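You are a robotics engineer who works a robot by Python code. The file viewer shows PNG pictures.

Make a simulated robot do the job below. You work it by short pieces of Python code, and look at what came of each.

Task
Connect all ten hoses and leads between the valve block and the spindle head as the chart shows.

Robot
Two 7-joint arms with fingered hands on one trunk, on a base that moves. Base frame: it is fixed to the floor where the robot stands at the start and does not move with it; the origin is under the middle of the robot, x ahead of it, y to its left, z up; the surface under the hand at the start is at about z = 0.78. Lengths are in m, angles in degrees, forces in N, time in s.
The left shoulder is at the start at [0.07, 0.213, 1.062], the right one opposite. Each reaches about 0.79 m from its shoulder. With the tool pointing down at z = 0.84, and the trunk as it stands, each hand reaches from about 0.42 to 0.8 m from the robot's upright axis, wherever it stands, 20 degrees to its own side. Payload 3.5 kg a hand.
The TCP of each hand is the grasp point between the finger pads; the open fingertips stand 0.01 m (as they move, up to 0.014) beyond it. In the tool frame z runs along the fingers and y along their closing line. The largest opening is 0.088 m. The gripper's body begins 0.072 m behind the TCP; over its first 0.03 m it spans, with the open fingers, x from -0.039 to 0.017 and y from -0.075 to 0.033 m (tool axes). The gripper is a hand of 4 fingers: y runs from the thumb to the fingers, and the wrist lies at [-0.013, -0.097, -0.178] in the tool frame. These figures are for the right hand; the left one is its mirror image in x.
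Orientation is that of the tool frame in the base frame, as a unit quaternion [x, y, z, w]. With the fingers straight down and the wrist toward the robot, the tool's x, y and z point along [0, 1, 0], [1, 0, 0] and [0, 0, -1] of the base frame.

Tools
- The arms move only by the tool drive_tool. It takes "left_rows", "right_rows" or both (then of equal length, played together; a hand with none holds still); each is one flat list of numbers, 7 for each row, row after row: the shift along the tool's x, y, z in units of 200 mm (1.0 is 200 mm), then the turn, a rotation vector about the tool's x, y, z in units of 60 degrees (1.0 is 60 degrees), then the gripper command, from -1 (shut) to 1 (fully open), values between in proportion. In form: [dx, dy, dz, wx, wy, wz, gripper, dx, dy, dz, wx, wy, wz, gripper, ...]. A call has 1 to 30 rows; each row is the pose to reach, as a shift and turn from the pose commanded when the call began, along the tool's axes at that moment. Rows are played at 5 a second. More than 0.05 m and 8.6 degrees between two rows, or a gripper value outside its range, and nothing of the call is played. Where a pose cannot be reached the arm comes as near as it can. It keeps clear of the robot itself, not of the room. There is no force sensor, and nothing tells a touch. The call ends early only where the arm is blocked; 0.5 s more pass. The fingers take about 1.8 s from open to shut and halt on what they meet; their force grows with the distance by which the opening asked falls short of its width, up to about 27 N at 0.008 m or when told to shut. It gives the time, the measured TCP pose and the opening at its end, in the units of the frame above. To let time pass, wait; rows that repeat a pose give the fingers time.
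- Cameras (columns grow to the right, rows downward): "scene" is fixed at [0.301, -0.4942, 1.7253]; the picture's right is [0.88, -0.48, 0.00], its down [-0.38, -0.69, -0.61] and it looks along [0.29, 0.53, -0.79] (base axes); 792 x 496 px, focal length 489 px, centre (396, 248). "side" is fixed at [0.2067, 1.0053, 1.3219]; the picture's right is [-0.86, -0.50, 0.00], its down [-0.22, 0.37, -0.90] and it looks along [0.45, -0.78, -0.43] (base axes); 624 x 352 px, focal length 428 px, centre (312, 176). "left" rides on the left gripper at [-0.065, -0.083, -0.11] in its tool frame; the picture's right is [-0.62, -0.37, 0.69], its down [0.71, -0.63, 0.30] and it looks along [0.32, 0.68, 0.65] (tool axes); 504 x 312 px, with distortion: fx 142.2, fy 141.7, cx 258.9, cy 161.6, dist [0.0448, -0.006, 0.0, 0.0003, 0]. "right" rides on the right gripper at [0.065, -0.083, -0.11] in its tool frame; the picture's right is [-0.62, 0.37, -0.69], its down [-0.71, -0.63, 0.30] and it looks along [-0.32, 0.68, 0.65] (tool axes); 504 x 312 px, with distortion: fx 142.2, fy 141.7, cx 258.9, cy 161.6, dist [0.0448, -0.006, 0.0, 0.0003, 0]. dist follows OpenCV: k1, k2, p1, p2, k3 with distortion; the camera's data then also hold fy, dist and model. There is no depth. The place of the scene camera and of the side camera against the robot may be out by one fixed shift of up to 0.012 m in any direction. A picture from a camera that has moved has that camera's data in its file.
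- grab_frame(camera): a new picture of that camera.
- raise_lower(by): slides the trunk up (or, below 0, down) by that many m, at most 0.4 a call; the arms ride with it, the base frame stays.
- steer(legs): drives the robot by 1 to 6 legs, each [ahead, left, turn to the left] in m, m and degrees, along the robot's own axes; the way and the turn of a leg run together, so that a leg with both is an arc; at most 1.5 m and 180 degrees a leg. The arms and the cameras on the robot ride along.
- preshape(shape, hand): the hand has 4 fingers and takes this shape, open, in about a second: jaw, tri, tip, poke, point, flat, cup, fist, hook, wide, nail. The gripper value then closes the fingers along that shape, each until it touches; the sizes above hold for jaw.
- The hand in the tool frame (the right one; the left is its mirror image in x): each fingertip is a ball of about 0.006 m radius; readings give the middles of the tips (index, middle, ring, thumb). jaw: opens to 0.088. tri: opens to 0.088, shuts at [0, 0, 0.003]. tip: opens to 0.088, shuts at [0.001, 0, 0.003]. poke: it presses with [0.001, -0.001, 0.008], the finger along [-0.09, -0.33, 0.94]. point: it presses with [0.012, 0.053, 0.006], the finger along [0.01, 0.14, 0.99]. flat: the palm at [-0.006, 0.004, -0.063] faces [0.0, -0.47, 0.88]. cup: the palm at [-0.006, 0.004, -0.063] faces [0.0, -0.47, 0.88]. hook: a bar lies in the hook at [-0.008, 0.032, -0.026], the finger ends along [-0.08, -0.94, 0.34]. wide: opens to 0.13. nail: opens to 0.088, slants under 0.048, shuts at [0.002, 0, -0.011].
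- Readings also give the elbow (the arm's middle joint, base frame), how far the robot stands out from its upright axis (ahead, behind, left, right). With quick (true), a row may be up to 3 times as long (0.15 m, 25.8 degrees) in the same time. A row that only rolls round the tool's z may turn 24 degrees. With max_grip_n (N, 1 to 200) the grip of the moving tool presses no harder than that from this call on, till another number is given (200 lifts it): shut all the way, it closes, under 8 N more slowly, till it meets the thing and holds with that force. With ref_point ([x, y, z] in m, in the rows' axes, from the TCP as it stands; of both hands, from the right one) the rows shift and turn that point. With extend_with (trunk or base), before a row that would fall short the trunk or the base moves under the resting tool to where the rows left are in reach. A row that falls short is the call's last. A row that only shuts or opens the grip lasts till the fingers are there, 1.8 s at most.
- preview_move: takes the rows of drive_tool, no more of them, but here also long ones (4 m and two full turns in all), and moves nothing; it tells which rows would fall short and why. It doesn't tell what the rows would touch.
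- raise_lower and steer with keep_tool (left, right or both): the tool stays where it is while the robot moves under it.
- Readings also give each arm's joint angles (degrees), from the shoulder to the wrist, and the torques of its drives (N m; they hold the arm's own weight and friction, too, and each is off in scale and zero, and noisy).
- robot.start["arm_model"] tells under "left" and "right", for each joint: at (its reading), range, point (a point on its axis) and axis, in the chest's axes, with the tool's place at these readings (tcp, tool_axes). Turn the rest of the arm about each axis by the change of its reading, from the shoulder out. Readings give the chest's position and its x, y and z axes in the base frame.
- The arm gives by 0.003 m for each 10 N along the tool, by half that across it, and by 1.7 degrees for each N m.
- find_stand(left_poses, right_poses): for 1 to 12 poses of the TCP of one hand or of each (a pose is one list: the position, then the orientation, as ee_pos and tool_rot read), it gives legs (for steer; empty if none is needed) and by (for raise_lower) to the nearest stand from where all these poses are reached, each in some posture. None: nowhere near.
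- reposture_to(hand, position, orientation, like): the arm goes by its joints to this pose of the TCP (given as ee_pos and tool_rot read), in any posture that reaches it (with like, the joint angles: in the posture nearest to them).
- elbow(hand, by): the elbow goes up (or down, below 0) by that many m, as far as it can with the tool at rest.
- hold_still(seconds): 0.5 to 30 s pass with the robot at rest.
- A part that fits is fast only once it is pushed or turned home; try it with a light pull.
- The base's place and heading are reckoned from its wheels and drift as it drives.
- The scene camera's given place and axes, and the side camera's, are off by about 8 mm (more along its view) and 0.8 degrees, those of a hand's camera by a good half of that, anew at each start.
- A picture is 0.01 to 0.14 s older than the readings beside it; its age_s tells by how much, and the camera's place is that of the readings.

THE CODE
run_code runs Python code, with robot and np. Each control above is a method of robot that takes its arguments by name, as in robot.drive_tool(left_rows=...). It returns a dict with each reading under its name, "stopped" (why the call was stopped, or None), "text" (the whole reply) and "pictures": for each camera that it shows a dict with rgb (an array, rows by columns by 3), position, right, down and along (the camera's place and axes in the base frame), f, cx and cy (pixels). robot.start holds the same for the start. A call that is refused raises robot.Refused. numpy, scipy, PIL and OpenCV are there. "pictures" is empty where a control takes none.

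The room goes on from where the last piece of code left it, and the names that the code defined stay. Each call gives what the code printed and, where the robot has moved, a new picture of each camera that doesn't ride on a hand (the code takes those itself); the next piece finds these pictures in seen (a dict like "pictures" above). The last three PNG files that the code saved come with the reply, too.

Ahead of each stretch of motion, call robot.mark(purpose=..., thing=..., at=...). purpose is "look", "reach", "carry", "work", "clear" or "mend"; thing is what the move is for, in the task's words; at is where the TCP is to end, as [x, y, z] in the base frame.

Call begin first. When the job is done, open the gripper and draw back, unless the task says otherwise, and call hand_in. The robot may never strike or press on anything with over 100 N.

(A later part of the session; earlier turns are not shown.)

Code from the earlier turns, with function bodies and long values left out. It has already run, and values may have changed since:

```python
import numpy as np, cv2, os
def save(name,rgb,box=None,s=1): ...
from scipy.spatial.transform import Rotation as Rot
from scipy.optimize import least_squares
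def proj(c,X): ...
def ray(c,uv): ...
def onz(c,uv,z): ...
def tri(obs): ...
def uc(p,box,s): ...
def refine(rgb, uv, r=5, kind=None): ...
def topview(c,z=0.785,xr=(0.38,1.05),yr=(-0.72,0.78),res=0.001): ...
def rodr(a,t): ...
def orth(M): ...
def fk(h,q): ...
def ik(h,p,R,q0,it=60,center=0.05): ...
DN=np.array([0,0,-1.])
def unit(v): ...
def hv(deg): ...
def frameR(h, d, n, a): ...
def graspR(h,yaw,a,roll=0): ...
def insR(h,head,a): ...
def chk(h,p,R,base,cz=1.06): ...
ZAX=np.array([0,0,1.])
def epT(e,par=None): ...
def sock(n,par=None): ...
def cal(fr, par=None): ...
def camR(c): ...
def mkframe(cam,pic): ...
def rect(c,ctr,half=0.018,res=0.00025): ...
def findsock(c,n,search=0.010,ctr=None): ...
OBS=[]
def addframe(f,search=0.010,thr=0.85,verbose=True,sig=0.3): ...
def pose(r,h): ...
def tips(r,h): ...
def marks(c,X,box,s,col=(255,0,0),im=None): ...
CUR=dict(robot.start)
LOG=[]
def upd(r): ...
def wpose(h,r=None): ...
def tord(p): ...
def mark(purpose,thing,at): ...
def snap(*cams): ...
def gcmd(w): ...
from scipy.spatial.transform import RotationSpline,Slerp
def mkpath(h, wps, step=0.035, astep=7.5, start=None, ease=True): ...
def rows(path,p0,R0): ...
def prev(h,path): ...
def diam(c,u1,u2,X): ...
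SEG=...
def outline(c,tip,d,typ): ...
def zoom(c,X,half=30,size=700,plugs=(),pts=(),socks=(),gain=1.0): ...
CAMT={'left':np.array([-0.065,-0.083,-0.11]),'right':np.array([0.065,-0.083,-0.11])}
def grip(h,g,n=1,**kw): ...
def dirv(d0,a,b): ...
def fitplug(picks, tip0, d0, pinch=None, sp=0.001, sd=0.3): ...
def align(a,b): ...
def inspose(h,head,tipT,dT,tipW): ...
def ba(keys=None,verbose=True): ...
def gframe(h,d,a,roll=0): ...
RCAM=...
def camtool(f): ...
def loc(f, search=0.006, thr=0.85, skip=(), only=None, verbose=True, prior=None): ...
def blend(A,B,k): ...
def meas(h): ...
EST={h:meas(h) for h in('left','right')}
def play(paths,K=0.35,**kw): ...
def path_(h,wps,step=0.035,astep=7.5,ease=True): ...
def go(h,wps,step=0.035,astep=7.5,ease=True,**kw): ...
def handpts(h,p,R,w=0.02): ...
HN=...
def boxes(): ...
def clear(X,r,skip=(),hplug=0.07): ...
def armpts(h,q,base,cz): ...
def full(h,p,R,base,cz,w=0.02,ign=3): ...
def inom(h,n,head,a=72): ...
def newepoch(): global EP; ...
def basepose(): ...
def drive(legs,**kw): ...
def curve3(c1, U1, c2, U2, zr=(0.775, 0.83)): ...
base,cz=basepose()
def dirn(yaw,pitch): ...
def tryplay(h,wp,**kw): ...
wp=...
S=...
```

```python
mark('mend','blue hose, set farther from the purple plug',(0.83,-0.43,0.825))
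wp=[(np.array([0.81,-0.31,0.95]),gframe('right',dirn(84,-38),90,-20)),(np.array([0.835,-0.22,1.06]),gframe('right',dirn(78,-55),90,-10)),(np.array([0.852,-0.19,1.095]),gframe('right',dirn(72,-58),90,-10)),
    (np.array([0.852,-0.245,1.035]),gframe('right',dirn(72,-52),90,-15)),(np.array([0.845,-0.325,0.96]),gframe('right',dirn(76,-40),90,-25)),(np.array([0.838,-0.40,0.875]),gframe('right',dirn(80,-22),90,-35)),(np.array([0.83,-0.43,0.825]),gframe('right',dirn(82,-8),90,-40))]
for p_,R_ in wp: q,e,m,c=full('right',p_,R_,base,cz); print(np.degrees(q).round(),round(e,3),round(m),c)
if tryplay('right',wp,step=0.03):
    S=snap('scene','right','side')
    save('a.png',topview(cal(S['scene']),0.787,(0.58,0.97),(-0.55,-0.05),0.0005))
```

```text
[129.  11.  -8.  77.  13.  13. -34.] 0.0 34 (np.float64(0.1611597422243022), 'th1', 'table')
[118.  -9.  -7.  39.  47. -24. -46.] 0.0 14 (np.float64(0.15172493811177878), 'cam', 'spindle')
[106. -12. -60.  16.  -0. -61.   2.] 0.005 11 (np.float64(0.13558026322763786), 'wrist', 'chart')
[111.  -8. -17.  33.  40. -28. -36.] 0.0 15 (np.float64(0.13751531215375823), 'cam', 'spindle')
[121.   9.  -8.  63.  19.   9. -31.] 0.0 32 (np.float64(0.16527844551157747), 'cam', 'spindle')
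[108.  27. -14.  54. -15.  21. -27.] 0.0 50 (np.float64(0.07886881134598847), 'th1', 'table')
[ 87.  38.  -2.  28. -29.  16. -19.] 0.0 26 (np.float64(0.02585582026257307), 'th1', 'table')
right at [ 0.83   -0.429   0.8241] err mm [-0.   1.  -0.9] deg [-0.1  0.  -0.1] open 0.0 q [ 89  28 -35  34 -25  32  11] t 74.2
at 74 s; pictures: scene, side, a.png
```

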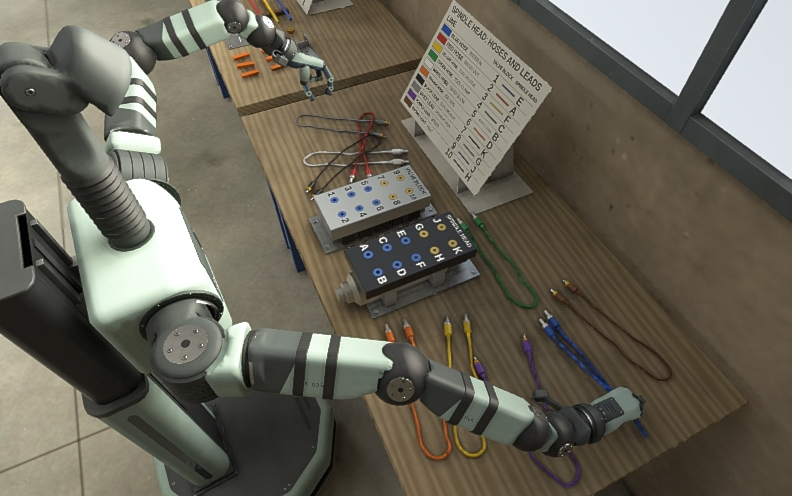

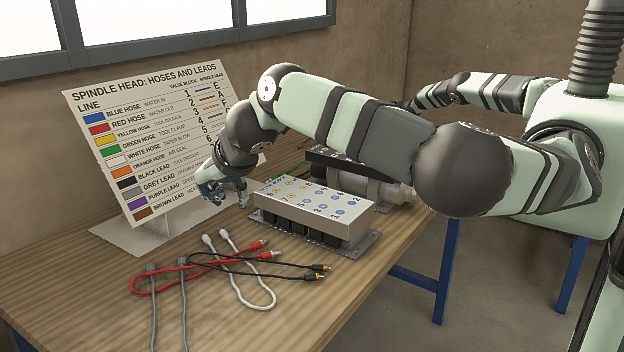

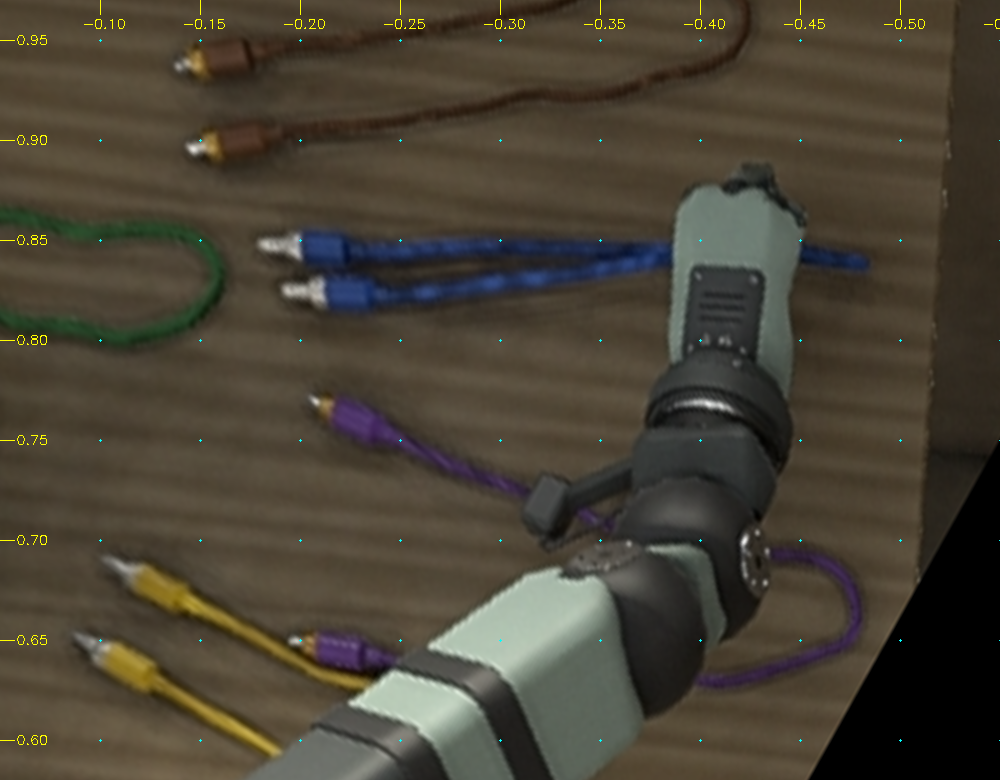

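```python
mark('clear','blue hose',(0.82,-0.41,0.87))
p,R=EST['right']
go('right',[(p+[0,0,-0.006],None,gcmd(0.03))])
tipP=np.array([0.770,-0.204,0.7885]); dP=hv(68); Rg=graspR('right',68,72); pg=tipP-0.026*dP-Rg@np.array([0,0,0.003])
mark('reach','purple lead, first plug',pg)
tryplay('right',[(p+[-0.015,0.005,0.04],),(pg+[0,-0.03,0.075],Rg,gcmd(0.028)),(pg+[0,-0.012,0.045],)])
S=snap('scene','right'); cs=cal(S['scene']); cr=cal(S['right']); cs0=cal(LOG[-2]['scene'])
pl=[(tipP,dP,'lead')]; m=tipP-0.02*dP
Z=[zoom(cr,m,28,700,plugs=pl),zoom(cs0,m,16,700,plugs=pl)]
save('a.png',np.hstack([z[0] for z in Z]))
```

```text
right at [ 0.829  -0.4295  0.818 ] err mm [-1.   0.1 -0.6] deg [ 0.1  0.  -0.1] open 0.0296 q [ 88  28 -34  33 -25  32  12] t 76.2
right at [ 0.7596 -0.2413  0.8374] err mm [-0.3 -0.3  1. ] deg [-0.2  0.   0.1] open 0.0288 q [118   6 -36  76 -37   2  30] t 79.6
at 80 s; pictures: scene, side, a.png
```

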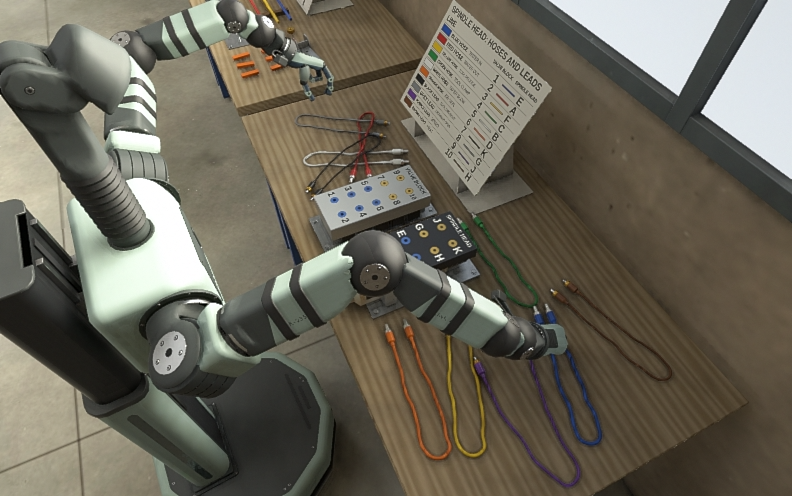

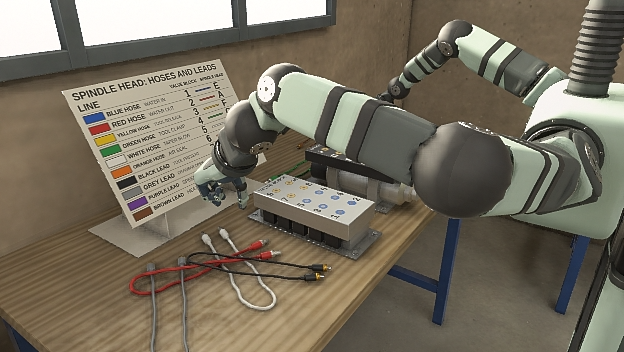

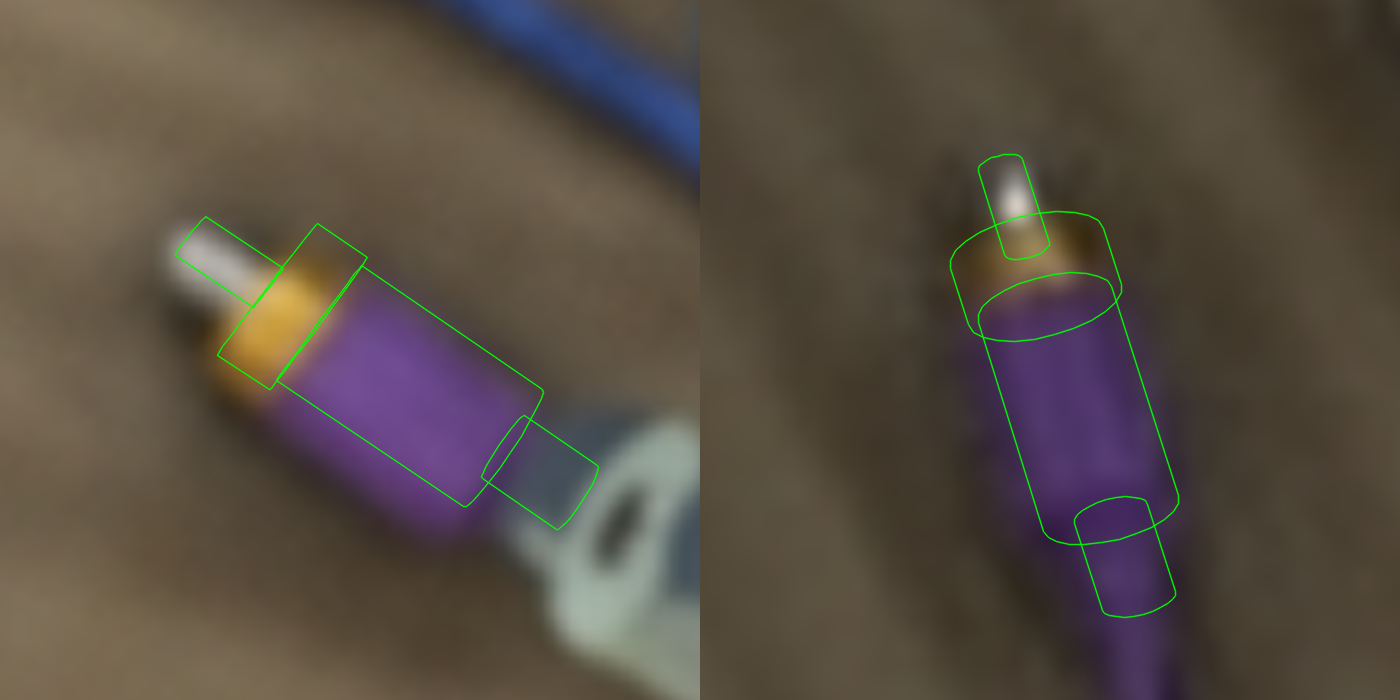

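```python
def byt(t,cam): return [l[cam] for l in LOG if cam in l and abs(l[cam]['rd']['time_s']-t)<0.15][-1]
f1=byt(43.7,'right'); f2=byt(29.9,'left'); f3=byt(49.0,'right'); f4=[l['left'] for l in LOG if 'left' in l][-1]
def crop(f,box,W,g=1.0):
    x0,y0,x1,y1=box; im=(255*(f['rgb'][y0:y1,x0:x1]/255.)**(1/g)).astype(np.uint8); return cv2.resize(im,(W,int(W*(y1-y0)/(x1-x0))),interpolation=cv2.INTER_CUBIC)
save('a.png',np.vstack([np.hstack([crop(f1,(0,140,170,290),750,1.3),crop(f2,(290,192,426,312),750,1.8)]),np.hstack([crop(f4,(380,210,490,290),750,1.8),crop(f3,(0,95,110,175),750,1.3)])]))
f5=[l['right'] for l in LOG if 'right' in l and l['right']['ep']==1][0]
save('b.png',np.hstack([crop(f5,(30,200,140,290),750,1.2),crop(byt(40.3,'right'),(55,140,165,230),750,1.2)]))
```

```text
at 80 s; pictures: a.png, b.png
```

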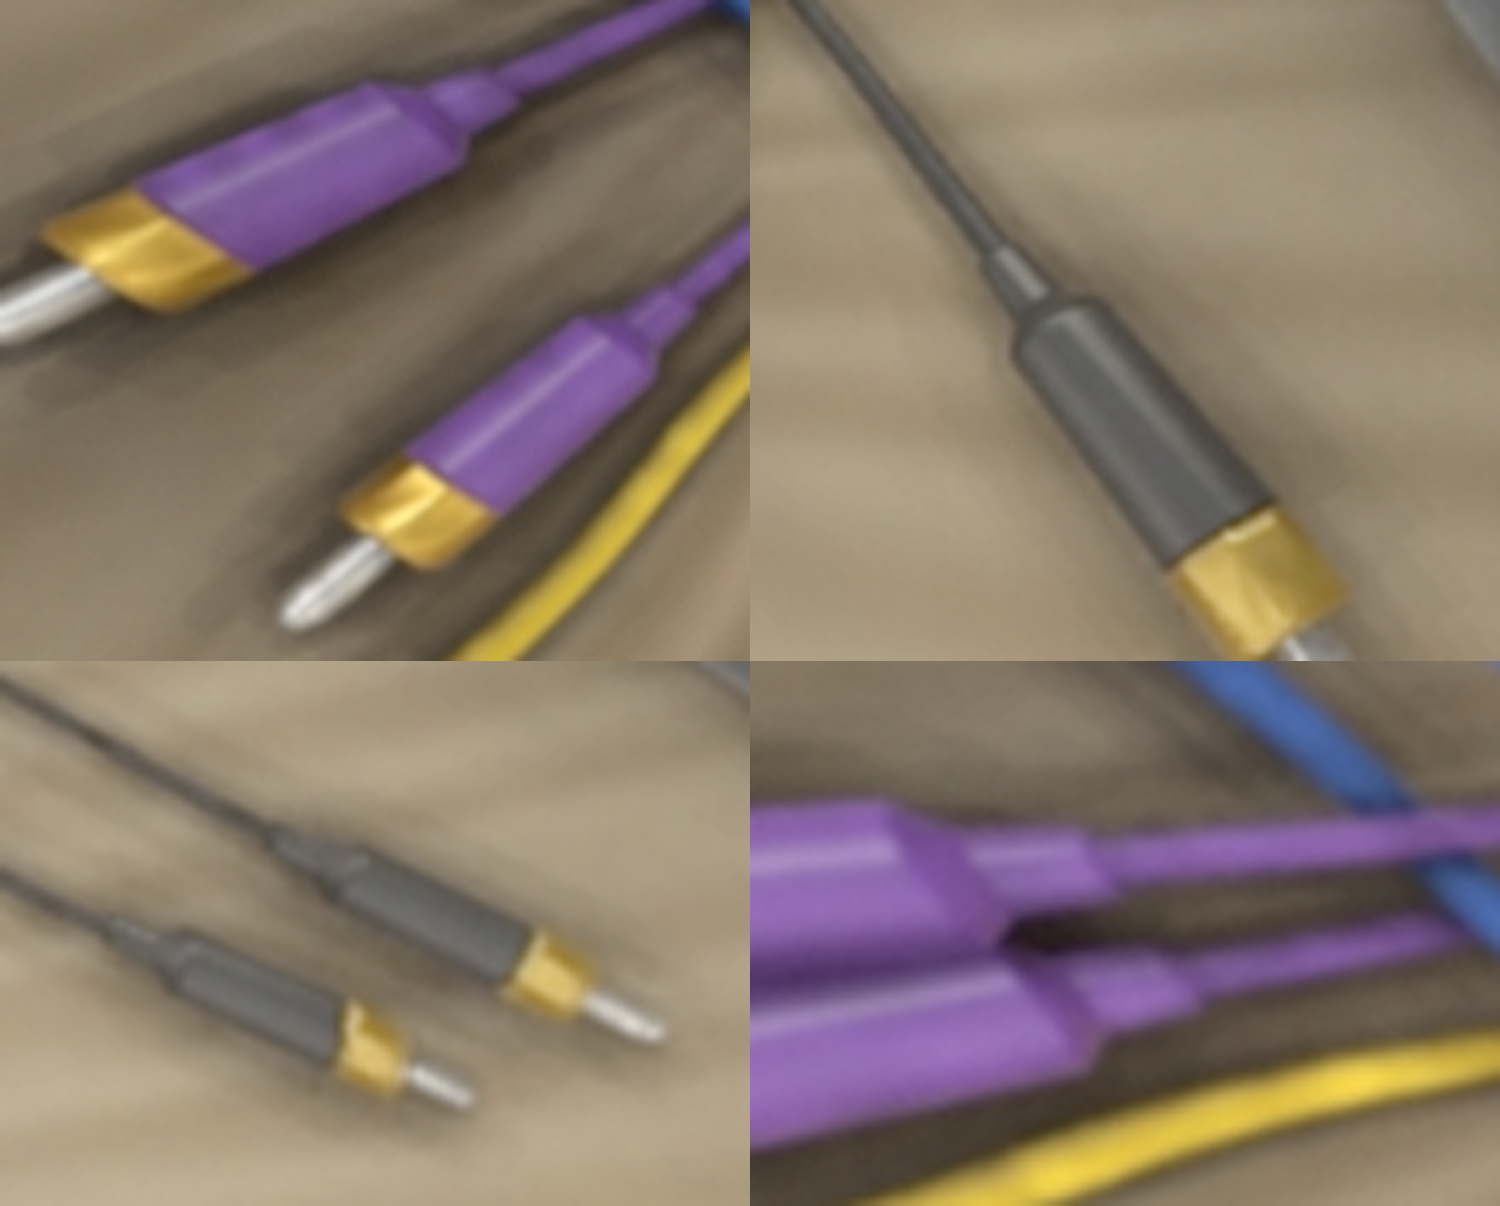

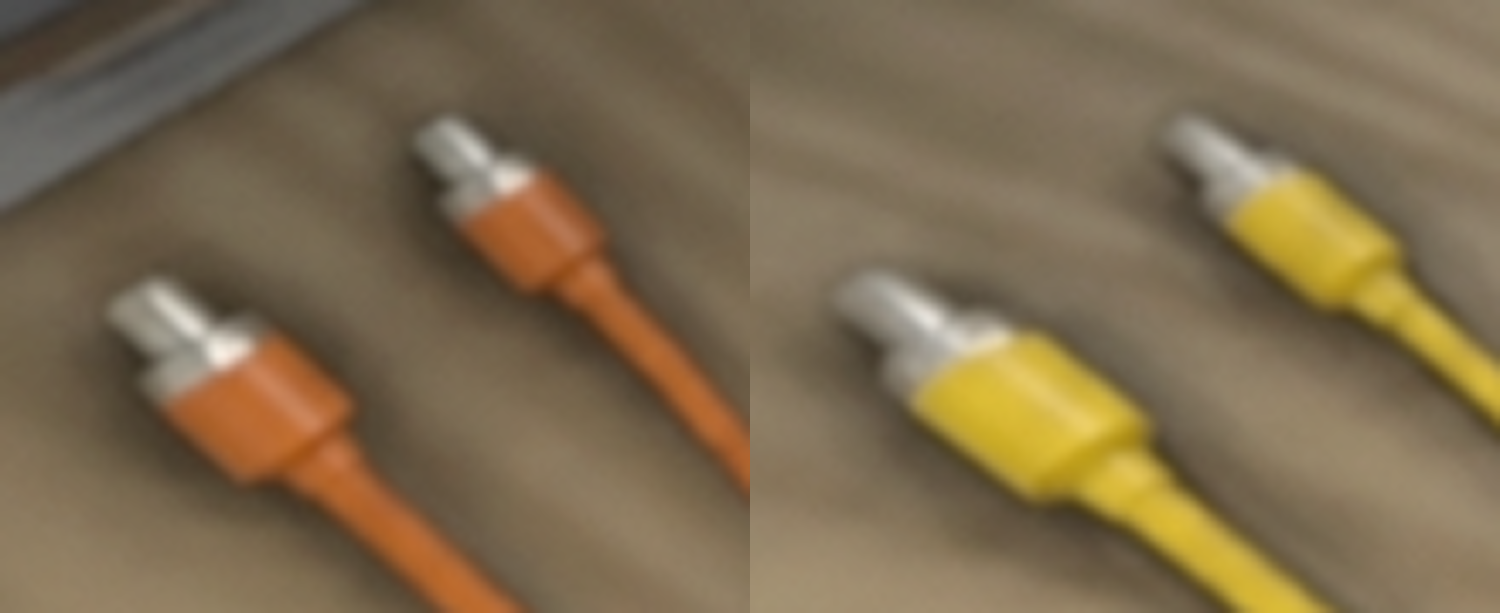

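```python
def dims(f,box,W,axis,pairs,z,off=(0,0)):
    c=cal(f); s=W/(box[2]-box[0]); U=lambda p:uc((p[0]-off[0],p[1]-off[1]),box,s)
    Q=onz(c,[U(p) for p in axis],z); d=unit(Q[0]-Q[-1]); out=[]
    for a,b in pairs:
        v=[]
        for p in(a,b):
            r=ray(c,U(p))[0]; n=unit(np.cross(r,d)); v.append((c['position']-Q[0])@n)
        out.append(abs(v[0]-v[1]))
    print('s',((Q[0]-Q)@d*1000).round(1),'diam',(np.array(out)*1000).round(1),'tip',Q[0],'yaw',np.degrees(np.arctan2(d[1],d[0])).round(1))
dims(f1,(0,140,170,290),750,[(283,627),(386,540),(453,487),(620,348),(680,297)],[((410,457),(497,517)),((585,318),(655,378)),((342,510),(430,570)),((340,552),(368,578)),((660,287),(690,315))],0.7885)
dims(f2,(290,192,426,312),750,[(1292,630),(1226,536),(1062,328),(998,252)],[((1170,568),(1280,503)),((1013,352),(1105,300)),((982,262),(1012,242))],0.7885,(750,0))
dims(f4,(380,210,490,290),750,[(668,1037),(585,997),(522,962),(345,872),(275,835)],[((503,992),(540,930)),((325,895),(360,848))],0.7885,(0,661))
dims(byt(40.3,'right'),(55,140,165,230),750,[(855,283),(935,345),(975,370),(1092,460),(1135,500)],[((915,410),(1030,335)),((1035,503),(1152,425)),((860,332),(915,282)),((1165,565),(1205,530))],0.789,(750,0))
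dims(f5,(30,200,140,290),750,[(130,293),(195,350),(222,372),(300,445),(335,480)],[((163,410),(275,335)),((240,482),(355,408)),((125,337),(178,293))],0.789)
```

```text
s [ 0.   9.3 16.  37.7 47.9] diam [13.6 14.4 12.8  4.6  6.9] tip [ 0.6632 -0.2011  0.7885] yaw 70.7
s [ 0.   7.2 28.1 38.1] diam [13.7 13.4  4.9] tip [0.5114 0.3641 0.7885] yaw -158.4
s [ 0.   8.5 15.6 37.2 46.8] diam [13.3 11.6] tip [0.5295 0.3783 0.7885] yaw -153.6
s [ 0.  14.8 21.4 43.4 52.6] diam [14.3 14.8  8.1  5.8] tip [ 0.6489 -0.0851  0.789 ] yaw 65.2
s [ 0.  15.9 22.4 43.2 53.2] diam [14.8 15.1  7.6] tip [ 0.5259 -0.0396  0.789 ] yaw 78.0
at 80 s; pictures: none, as the robot has not moved
```

```python
SEG['lead']=[(0,0.009,0.0022),(0.009,0.016,0.0068),(0.016,0.038,0.007),(0.038,0.047,0.003)]
SEG['hose']=[(0,0.015,0.004),(0.015,0.022,0.007),(0.022,0.043,0.0075),(0.043,0.053,0.004)]
def fitflat(picks,tip0,yaw0,z):
    def res(x):
        tip=np.r_[x[:2],z]; d=hv(x[2]); r=[]
        for c,s,uv,sg in picks:
            if s is not None: r+=list((proj(c,tip-s*d)[0]-uv)/sg)
            else:
                a,b=proj(c,np.array([tip,tip-0.04*d])); t=unit(b-a); r.append(((uv-a)@[-t[1],t[0]])/sg)
        return np.array(r)
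    s=least_squares(res,np.r_[tip0[:2],yaw0],x_scale=[.001,.001,1]); print('flat',s.x,s.fun.round(1)); return np.r_[s.x[:2],z],s.x[2]
def estcam(f):
    # the hand camera placed by the filtered tool pose
    h=f['cam']; g=dict(f); Re,te=epT(f['ep']); p,R=EST[h]; R=Re.T@R; g['R0']=R@RCAM[h]; g['p0']=Re.T@(p-te)+R@CAMT[h]; return cal(g)
ce=estcam(S['right']); u=Z[0][1]; u2=Z[1][1]
tipP,yaw=fitflat([(ce,0,u((172,243)),.5),(ce,.016,u((297,337)),.5),(ce,.038,u((482,472)),.7)],tipP,68,0.788)
fitflat([(cs0,0,u2((310,170)),.5),(cs0,.016,u2((340,305)),.5),(cs0,None,u2((430,620)),.5)],tipP,68,0.788)
ZT=0.781
def flatgrasp(h,tip,yaw,s,a=72,press=0.0005,roll=0):
    R=graspR(h,yaw,a,roll); c=tip-s*hv(yaw); c[2]=ZT+0.006+0.0077*np.cos(np.radians(a))-press
    return c-R@np.array([0,0,0.003]),R
pg,Rg=flatgrasp('right',tipP,yaw,0.027); print(pg)
go('right',[(pg+[0,0,0.018],Rg),(pg,)],step=0.014,K=0)
print(CUR['right_fingertips'])
grip('right',-1,max_grip_n=12); print(CUR['right_fingertips'],meas('right')[0])
S=snap('scene','right'); cr=estcam(S['right']); pl=[(tipP,hv(yaw),'lead')]
save('a.png',np.hstack([zoom(cr,pg,35,700,plugs=pl)[0],zoom(cr,pg,35,700,gain=1.4)[0]]))
```

```text
flat [ 0.7699 -0.2029 65.1126] [-0.6 -0.4  0.7  0.3 -0.1  0.1]
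flat [ 0.7709 -0.2039 65.389 ] [-0.4 -0.7  0.5  0.6 -0.2]
[ 0.7581 -0.2282  0.7917]
right at [ 0.7581 -0.2282  0.7922] err mm [-0.1 -0.   0.4] deg [0.1 0.2 0. ] open 0.0288 q [113   5 -33  77 -32   7  33] t 81.0
[[0.0081, 0.02, 0.0028], [-0.0071, 0.02, 0.0034], [-0.0205, -0.0058, -0.0464], [0.0005, -0.0212, 0.0023]]
right open 0.0085 tips [[0.0078, 0.0074, 0.0047], [-0.0001, -0.0108, 0.002]] t 82.7
[[0.0078, 0.0074, 0.0047], [-0.0074, 0.0099, 0.0043], [-0.0214, -0.0055, -0.0499], [-0.0001, -0.0108, 0.002]] [ 0.7576 -0.2281  0.7927]
at 83 s; pictures: scene, side, a.png
```

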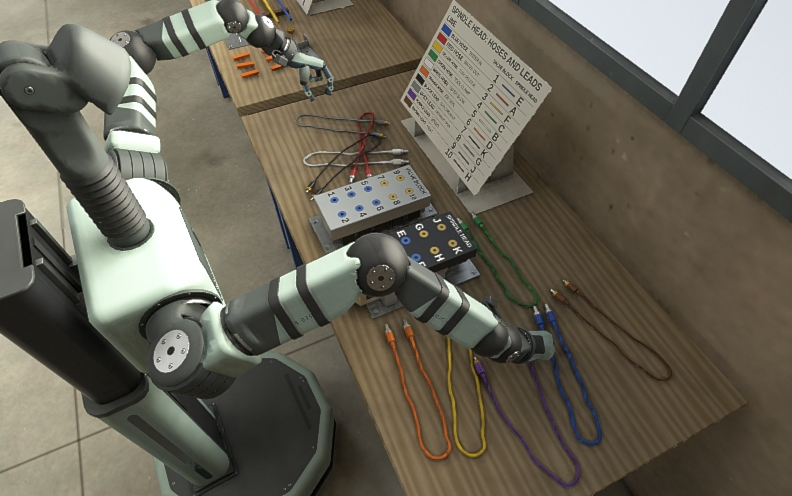

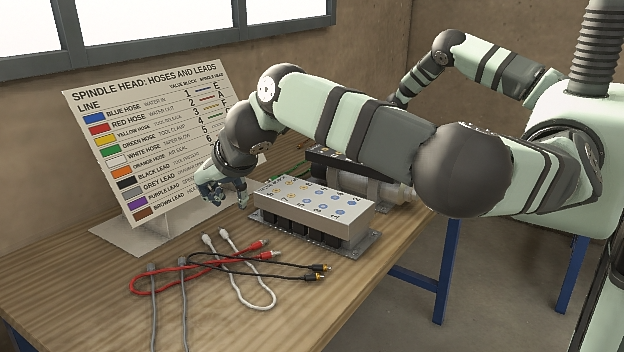

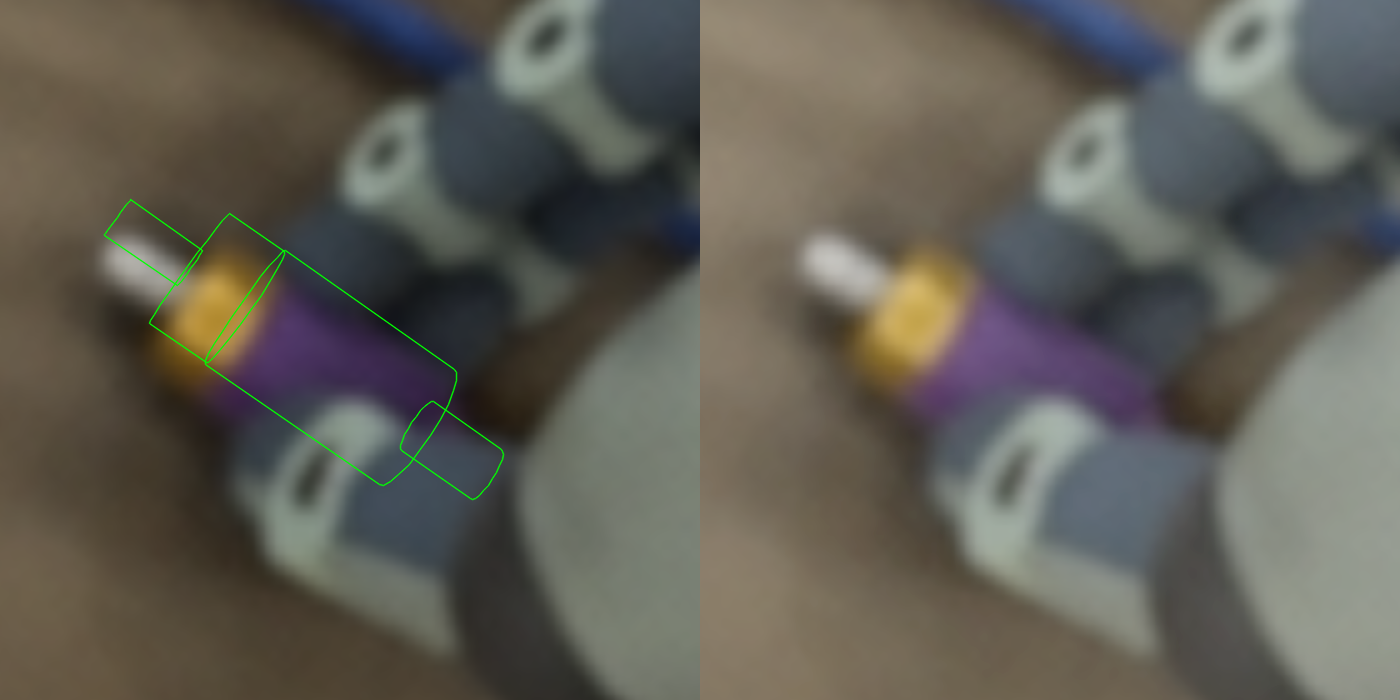

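```python
mark('carry','purple lead, first plug',sock('J')+[0,0,0.04])
go('right',[(pg+[0,0,0.015],),(pg+[-0.005,0.01,0.07],)],step=0.02); print(CUR['right_fingertips'])
S=snap('scene','right'); cr=estcam(S['right']); cs=cal(S['scene']); p,R=EST['right']
tipT=Rg.T@(tipP-pg); dT=Rg.T@hv(yaw); pl=[(p+R@tipT,R@dT,'lead')]
Z=[zoom(cr,p,35,700,plugs=pl,gain=1.3),zoom(cs,p,25,700,plugs=pl,gain=1.3)]
save('a.png',np.hstack([z[0] for z in Z]))
```

```text
right at [ 0.7529 -0.2175  0.8627] err mm [-0.2  0.7  1. ] deg [0.  0.1 0. ] open 0.0081 q [123   1 -36  83 -35   2  34] t 84.3
[[0.0073, 0.0068, 0.003], [-0.0068, 0.0105, 0.0034], [-0.0203, -0.0038, -0.0543], [-0.0005, -0.0117, 0.0021]]
at 84 s; pictures: scene, side, a.png
```

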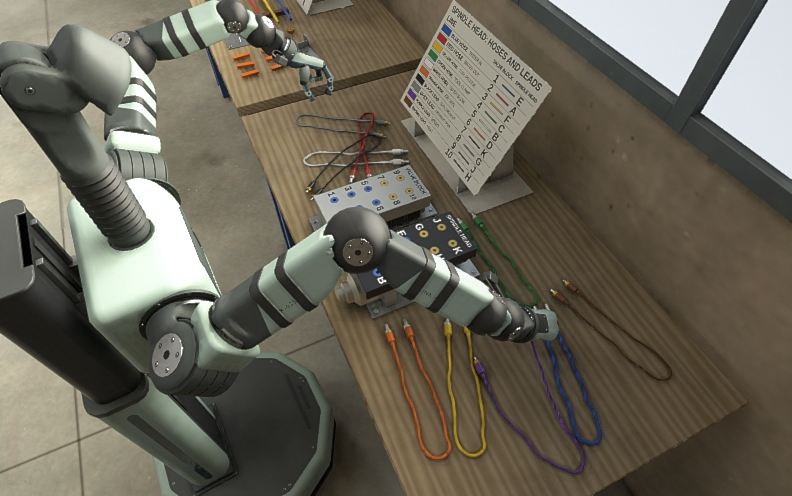

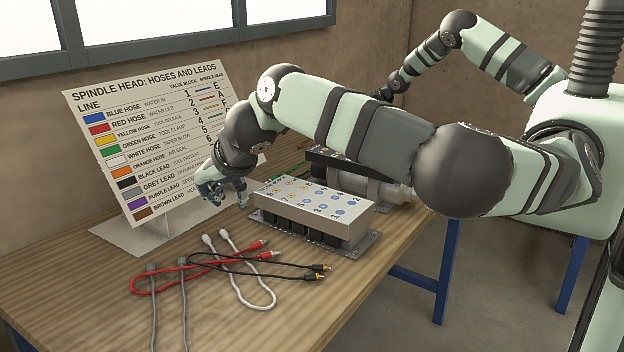

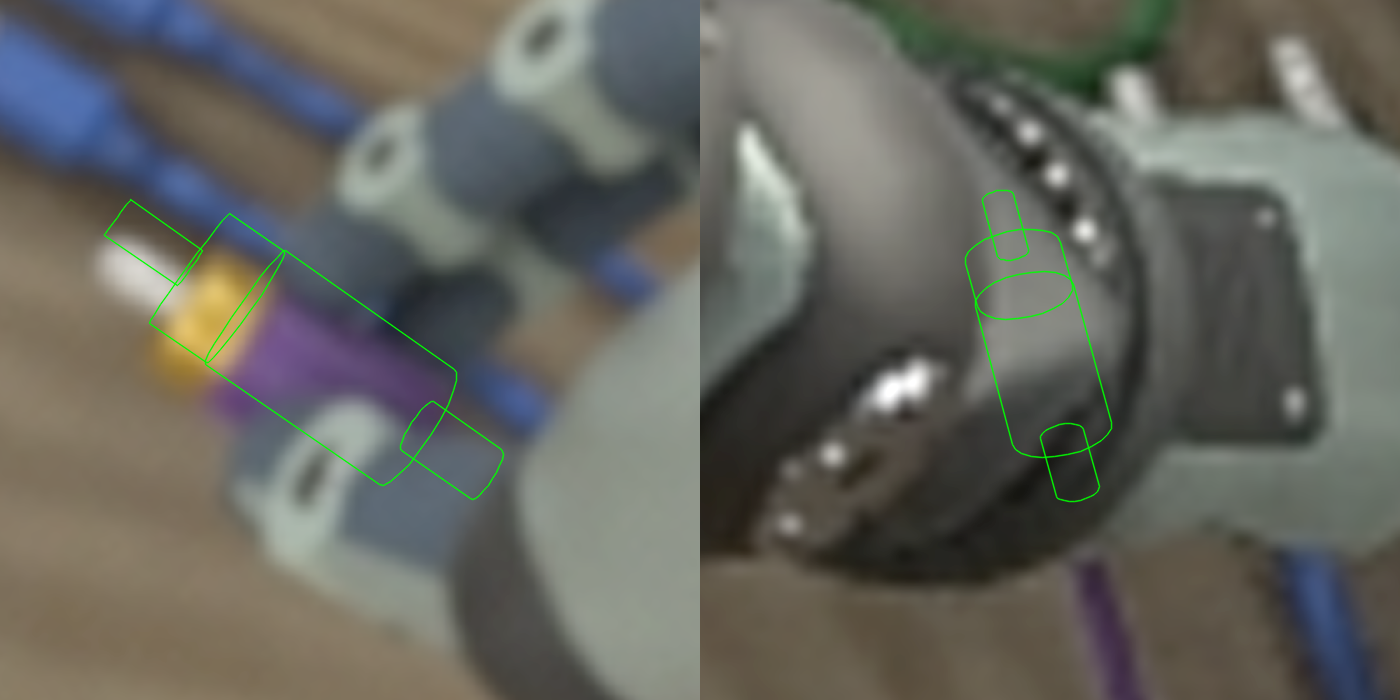

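```python
ce=estcam(S['right']); u=Z[0][1]; T3=np.array(CUR['right_fingertips']); pcT=(T3[0]+T3[1])/4+T3[3]/2
tip,d=fitplug([(ce,0,u((105,250)),.4),(ce,.016,u((240,345)),.5),(ce,None,u((400,430)),.8)],pl[0][0],pl[0][1],p+R@pcT,0.002,0.12)
tipT,dT=R.T@(tip-p),R.T@d; print(tipT,dT,np.degrees(np.arctan2(dT[0],dT[2])),np.degrees(np.arcsin(dT[1])))
def inspose(h,head,tipT,dT,tipW):
    R=insR(h,head,72); R=R@align(dT,R.T@DN); return tipW-R@tipT,R
def checkpath(h,path,base=None,cz=None,ign=0,every=2):
    if base is None: base,cz=basepose()
    q=np.radians(CUR[h+'_joint angles']); Rb=rodr(ZAX,np.radians(base[2])); c0=np.array([base[0]+0.003,base[1],cz]); worst=(9,); mm=99; ee=0
    for i,(p,R,g) in enumerate(path):
        if i%every and i!=len(path)-1: continue
        q,e,m=ik(h,Rb.T@(p-c0),Rb.T@R,q,it=16); X,r=handpts(h,p,R,max(0.008,(g+1)*0.044)); X2,r2=armpts(h,q,base,cz)
        c=[x for x in clear(np.vstack([X,X2]),np.r_[r,r2]) if x[1] not in HN[:ign]][0]; mm=min(mm,m); ee=max(ee,e)
        if c[0]<worst[0]: worst=c+(i,)
    print(h,'rows',len(path),'min margin %.0f ikerr %.3f'%(mm,ee),'closest %.3f'%worst[0],worst[1:])
    return worst[0]
def okprev(paths):
    n=max(len(p) for p in paths.values()); kw={}
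    for h,p in paths.items():
        p=p+[p[-1]]*(n-len(p)); pp=p if n<=30 else [p[int(i)] for i in np.linspace(0,n-1,30)]; kw[h+'_rows']=rows(pp,*EST[h])
    r=robot.preview_move(**kw); ok='short' not in r['text'] and 'every row is in reach' in r['text']
    if not ok: print(r['text'])
    return ok
pi,Ri=inspose('right',25,tipT,dT,sock('J')+[0,0,0.015]); sl=Slerp([0,1],Rot.from_matrix([R,Ri]))
pr=path_('right',[(np.array([0.74,-0.12,0.955]),sl(0.55).as_matrix()),(pi+[0,-0.02,0.025],Ri),(pi,)],step=0.03,astep=6.5)
pL=path_('left',[(np.array([0.60,0.36,1.16]),graspR('left',-100,85))],step=0.025)
checkpath('right',pr); checkpath('left',pL)
if okprev({'right':pr,'left':pL}):
    play({'right':pr,'left':pL}); print(CUR['right_fingertips'])
    S=snap(); save('b.png',S['right']['rgb'],None,2)
    cr=estcam(S['right']); p,R=EST['right']; pl=[(p+R@tipT,R@dT,'lead')]; m=pl[0][0]
    Z=[zoom(cr,m,35,500,plugs=pl,socks=['J']),zoom(cal(S['side']),m,16,500,plugs=pl,socks=['J']),zoom(cal(S['scene']),m,20,500,plugs=pl,socks=['J'])]
    save('a.png',np.hstack([z[0] for z in Z]))
```

```text
fit res [ 0.2  0.7  0.2 -1.5 -0.8  0.8 -0.3  0.2] sd mm [1.6 0.8 3. ] deg [3.8 5.7]
[ 0.0244 -0.0044  0.0112] [ 0.9478 -0.045   0.3156] 71.58284552000947 -2.578616987220031
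right rows 26 min margin 24 ikerr 0.000 closest 0.027 ('idx', 'spindle', 25)
left rows 12 min margin 8 ikerr 0.000 closest 0.191 ('mid', 'table', 0)
right at [0.7177 0.0615 0.9385] err mm [-1.  -0.3  0.5] deg [ 0.  -0.   0.2] open 0.0 q [ 124   10   -5   92  -71    5 -134] t 90.7
left at [0.5996 0.3606 1.1607] err mm [-0.4  0.6  0.7] deg [-0.1  0.2  0.4] open 0.0301 q [162  40  54  92  70 -33 -45] t 90.7
[[0.0065, 0.0016, 0.0027], [-0.0079, 0.0008, 0.0028], [-0.0206, -0.0046, -0.0492], [0.0, -0.0023, 0.0019]]
at 91 s; pictures: scene, side, b.png, a.png
```

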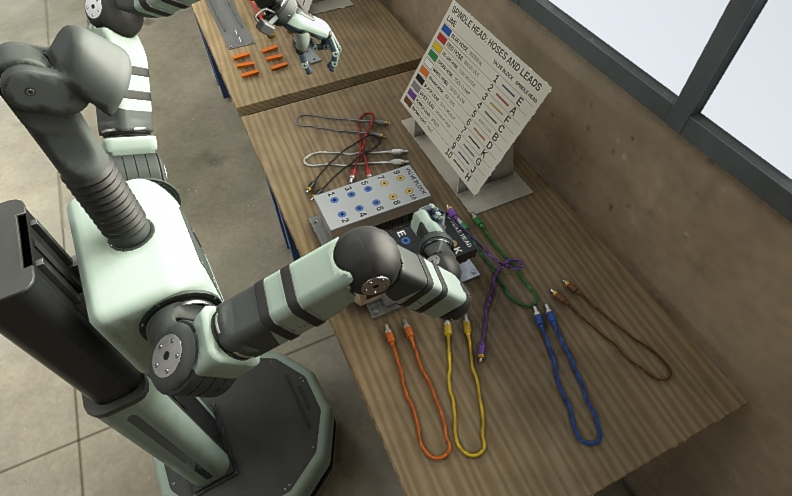

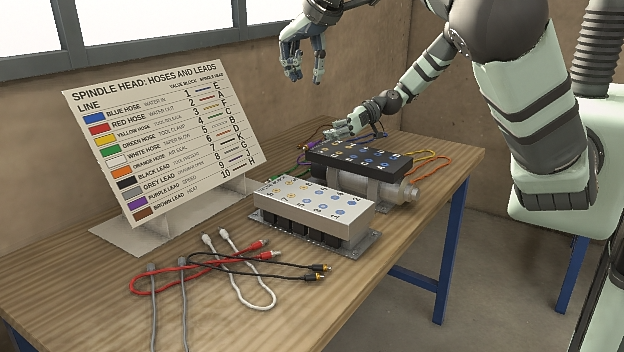

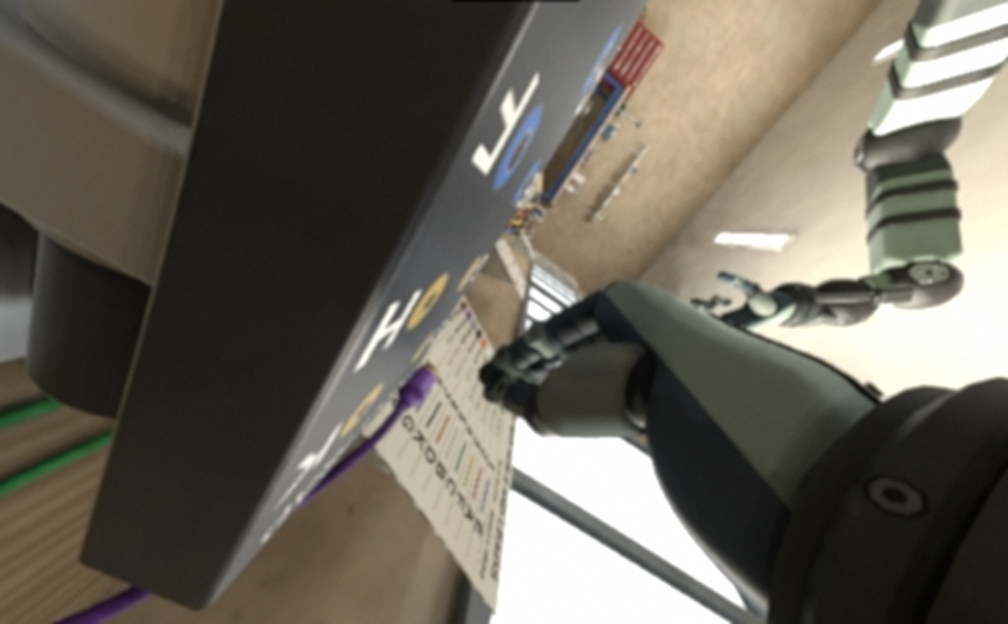

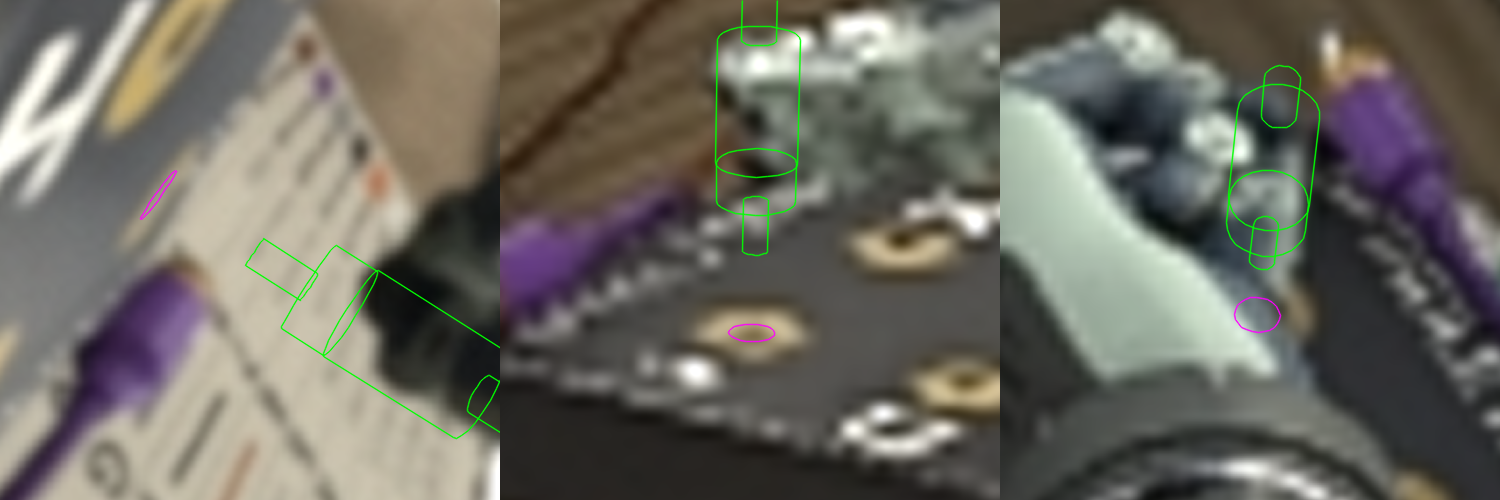

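```python
cr=cal(S['right'])
for n in ['F','H','K','D','J','G']: print(n,findsock(cr,n,0.008))
addframe(S['left'],0.006,sig=0.15)
cs=cal(S['scene']); cd=cal(S['side']); cl=cal(S['left'])
m=np.array([0.765,0.085,0.905])
Z=[zoom(cr,m,30,500,gain=1.2),zoom(cd,m,18,500,gain=1.3),zoom(cs,m,18,500,gain=1.3),zoom(cl,m,18,500,gain=1.3)]
save('a.png',np.vstack([np.hstack([Z[0][0],Z[1][0]]),np.hstack([Z[2][0],Z[3][0]])]))
save('b.png',S['scene']['rgb'],(400,180,600,380),5)
save('c.png',S['left']['rgb'],None,2)
```

```text
F None
H (array([213.6334, 150.2794]), np.float32(0.8775677), array([0.0016, 0.0054, 0.    ]))
K (array([180.7888, 204.0183]), np.float32(0.81699365), array([0.0049, 0.0051, 0.    ]))
D None
J None
G None
left [('1', [-0.1, 0.5]), ('2', [0.0, 0.4]), ('3', [0.1, 0.7]), ('4', [0.2, 0.6]), ('5', [0.2, 0.8]), ('6', [0.2, 0.8]), ('7', [0.1, 0.9]), ('8', [0.4, 0.8]), ('9', [0.1, 1.0]), ('10', [0.4, 1.0]), ('C', [0.9, 0.4]), ('E', [1.1, 0.5]), ('F', [1.2, 0.5]), ('G', [1.2, 0.7]), ('J', [1.3, 1.0])]
at 91 s; pictures: a.png, b.png, c.png
```

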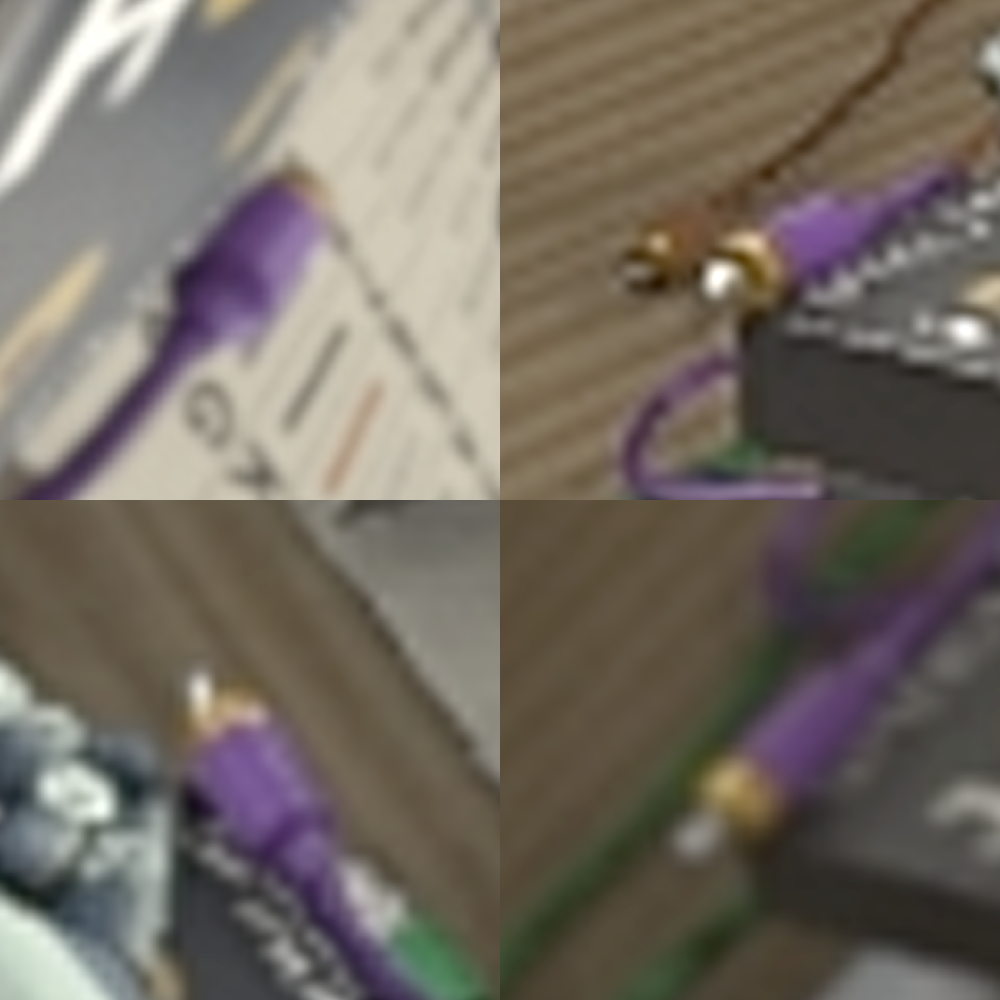

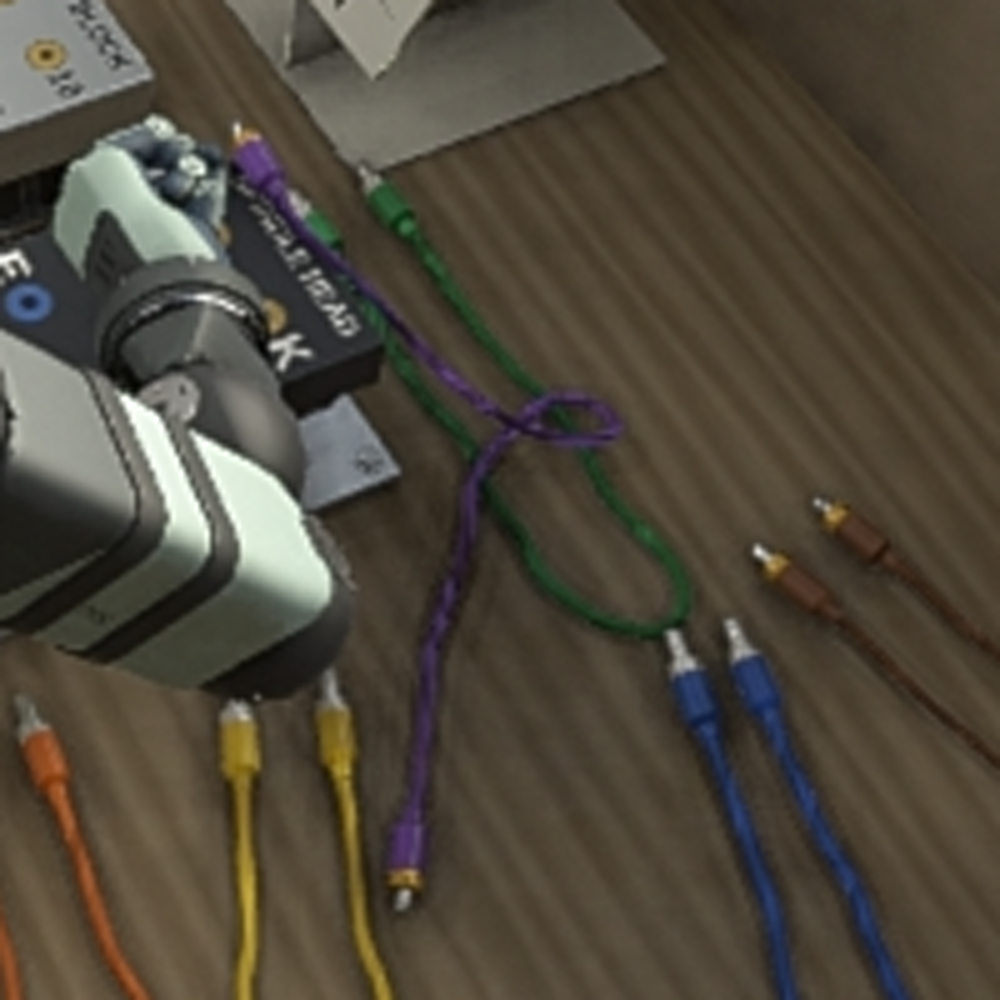

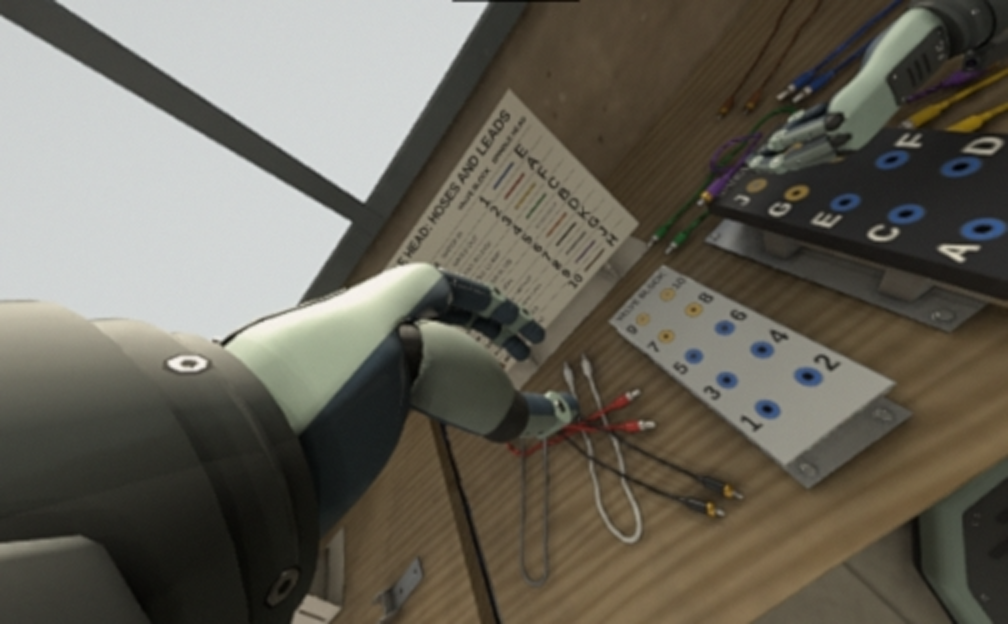

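```python
for n in ['H','K']: OBS.append((S['right'],n,findsock(cr,n,0.008)[0],0.4))
OBS.append((S['right'],'F',uc((517,148),(0,0),2),1.0))
ba(verbose=True)
cr=cal(S['right']); cs=cal(S['scene']); cd=cal(S['side']); cl=cal(loc(S['left']))
u=[z[1] for z in Z]
tip,d=fitplug([(cr,.038,u[0]((225,315)),1.),(cr,None,u[0]((180,355)),1.),(cd,0,u[1]((215,280)),.4),(cd,.016,u[1]((265,255)),.5),(cd,.038,u[1]((345,215)),.7),(cs,0,u[2]((197,178)),.5),(cs,.016,u[2]((228,232)),.5),(cs,.038,u[2]((283,335)),.6),(cl,0,u[3]((188,342)),.5),(cl,.016,u[3]((250,280)),.5),(cl,None,u[3]((375,150)),.6)],np.array([0.765,0.105,0.905]),hv(90))
print(tip,d); pl=[(tip,d,'lead')]
save('a.png',np.hstack([zoom(c,m,hh,380,plugs=pl,gain=1.3)[0] for c,hh in((cr,30),(cd,18),(cs,18),(cl,18))]))
print(sock('J'),sock('K'))
```

```text
scene [-0.0034  0.0009 -0.0008 -0.0037  0.0047  0.0075] +- [0.0023 0.0022 0.0021 0.002  0.0022 0.0017]
side [-0.0025 -0.0051  0.0044  0.0006 -0.0022 -0.0059] +- [0.002  0.0018 0.002  0.0017 0.002  0.0015]
left [-0.0051  0.0038  0.0009 -0.0009 -0.0002 -0.0017] +- [0.0007 0.0005 0.0008 0.0013 0.0015 0.0015]
right [ 0.0036 -0.0024  0.0047  0.0011 -0.0005 -0.0011] +- [0.001  0.0008 0.001  0.0027 0.0035 0.0026]
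V [ 0.6482  0.2509  0.86   -0.0712] +- [0.0006 0.0006 0.0007 0.0016]
S [ 0.633   0.0413  0.896  -0.0712] +- [0.0006 0.0006 0.0007 0.0016]
pitch [0.044 0.05 ] +- [0.0001 0.0001]
ep1 [ 0.001   0.0016 -0.0005] +- [0.0006 0.0007 0.0015]
loc left ['1', '2', '3', '4', '5', '6', '7', '8', '9', '10', 'C', 'E', 'F', 'G', 'J'] shift mm [-0.2 -0.3 -0.3] deg [-0.    0.01 -0.1 ] rms px 0.04
fit res [ 0.3 -0.9  1.  -0.1 -0.4  0.2 -0.1 -0.9  0.8 -0.7 -0.9  1.   1.2  1.5  0.2 -0.4  0.7  0.6 -0.1 -1. ] sd mm [0.7 0.5 0.8] deg [1.9 1.3]
[0.7639 0.1039 0.9062] [0.123  0.9923 0.0131]
[0.7226 0.06   0.896 ] [0.719  0.0101 0.896 ]
at 91 s; pictures: a.png
```

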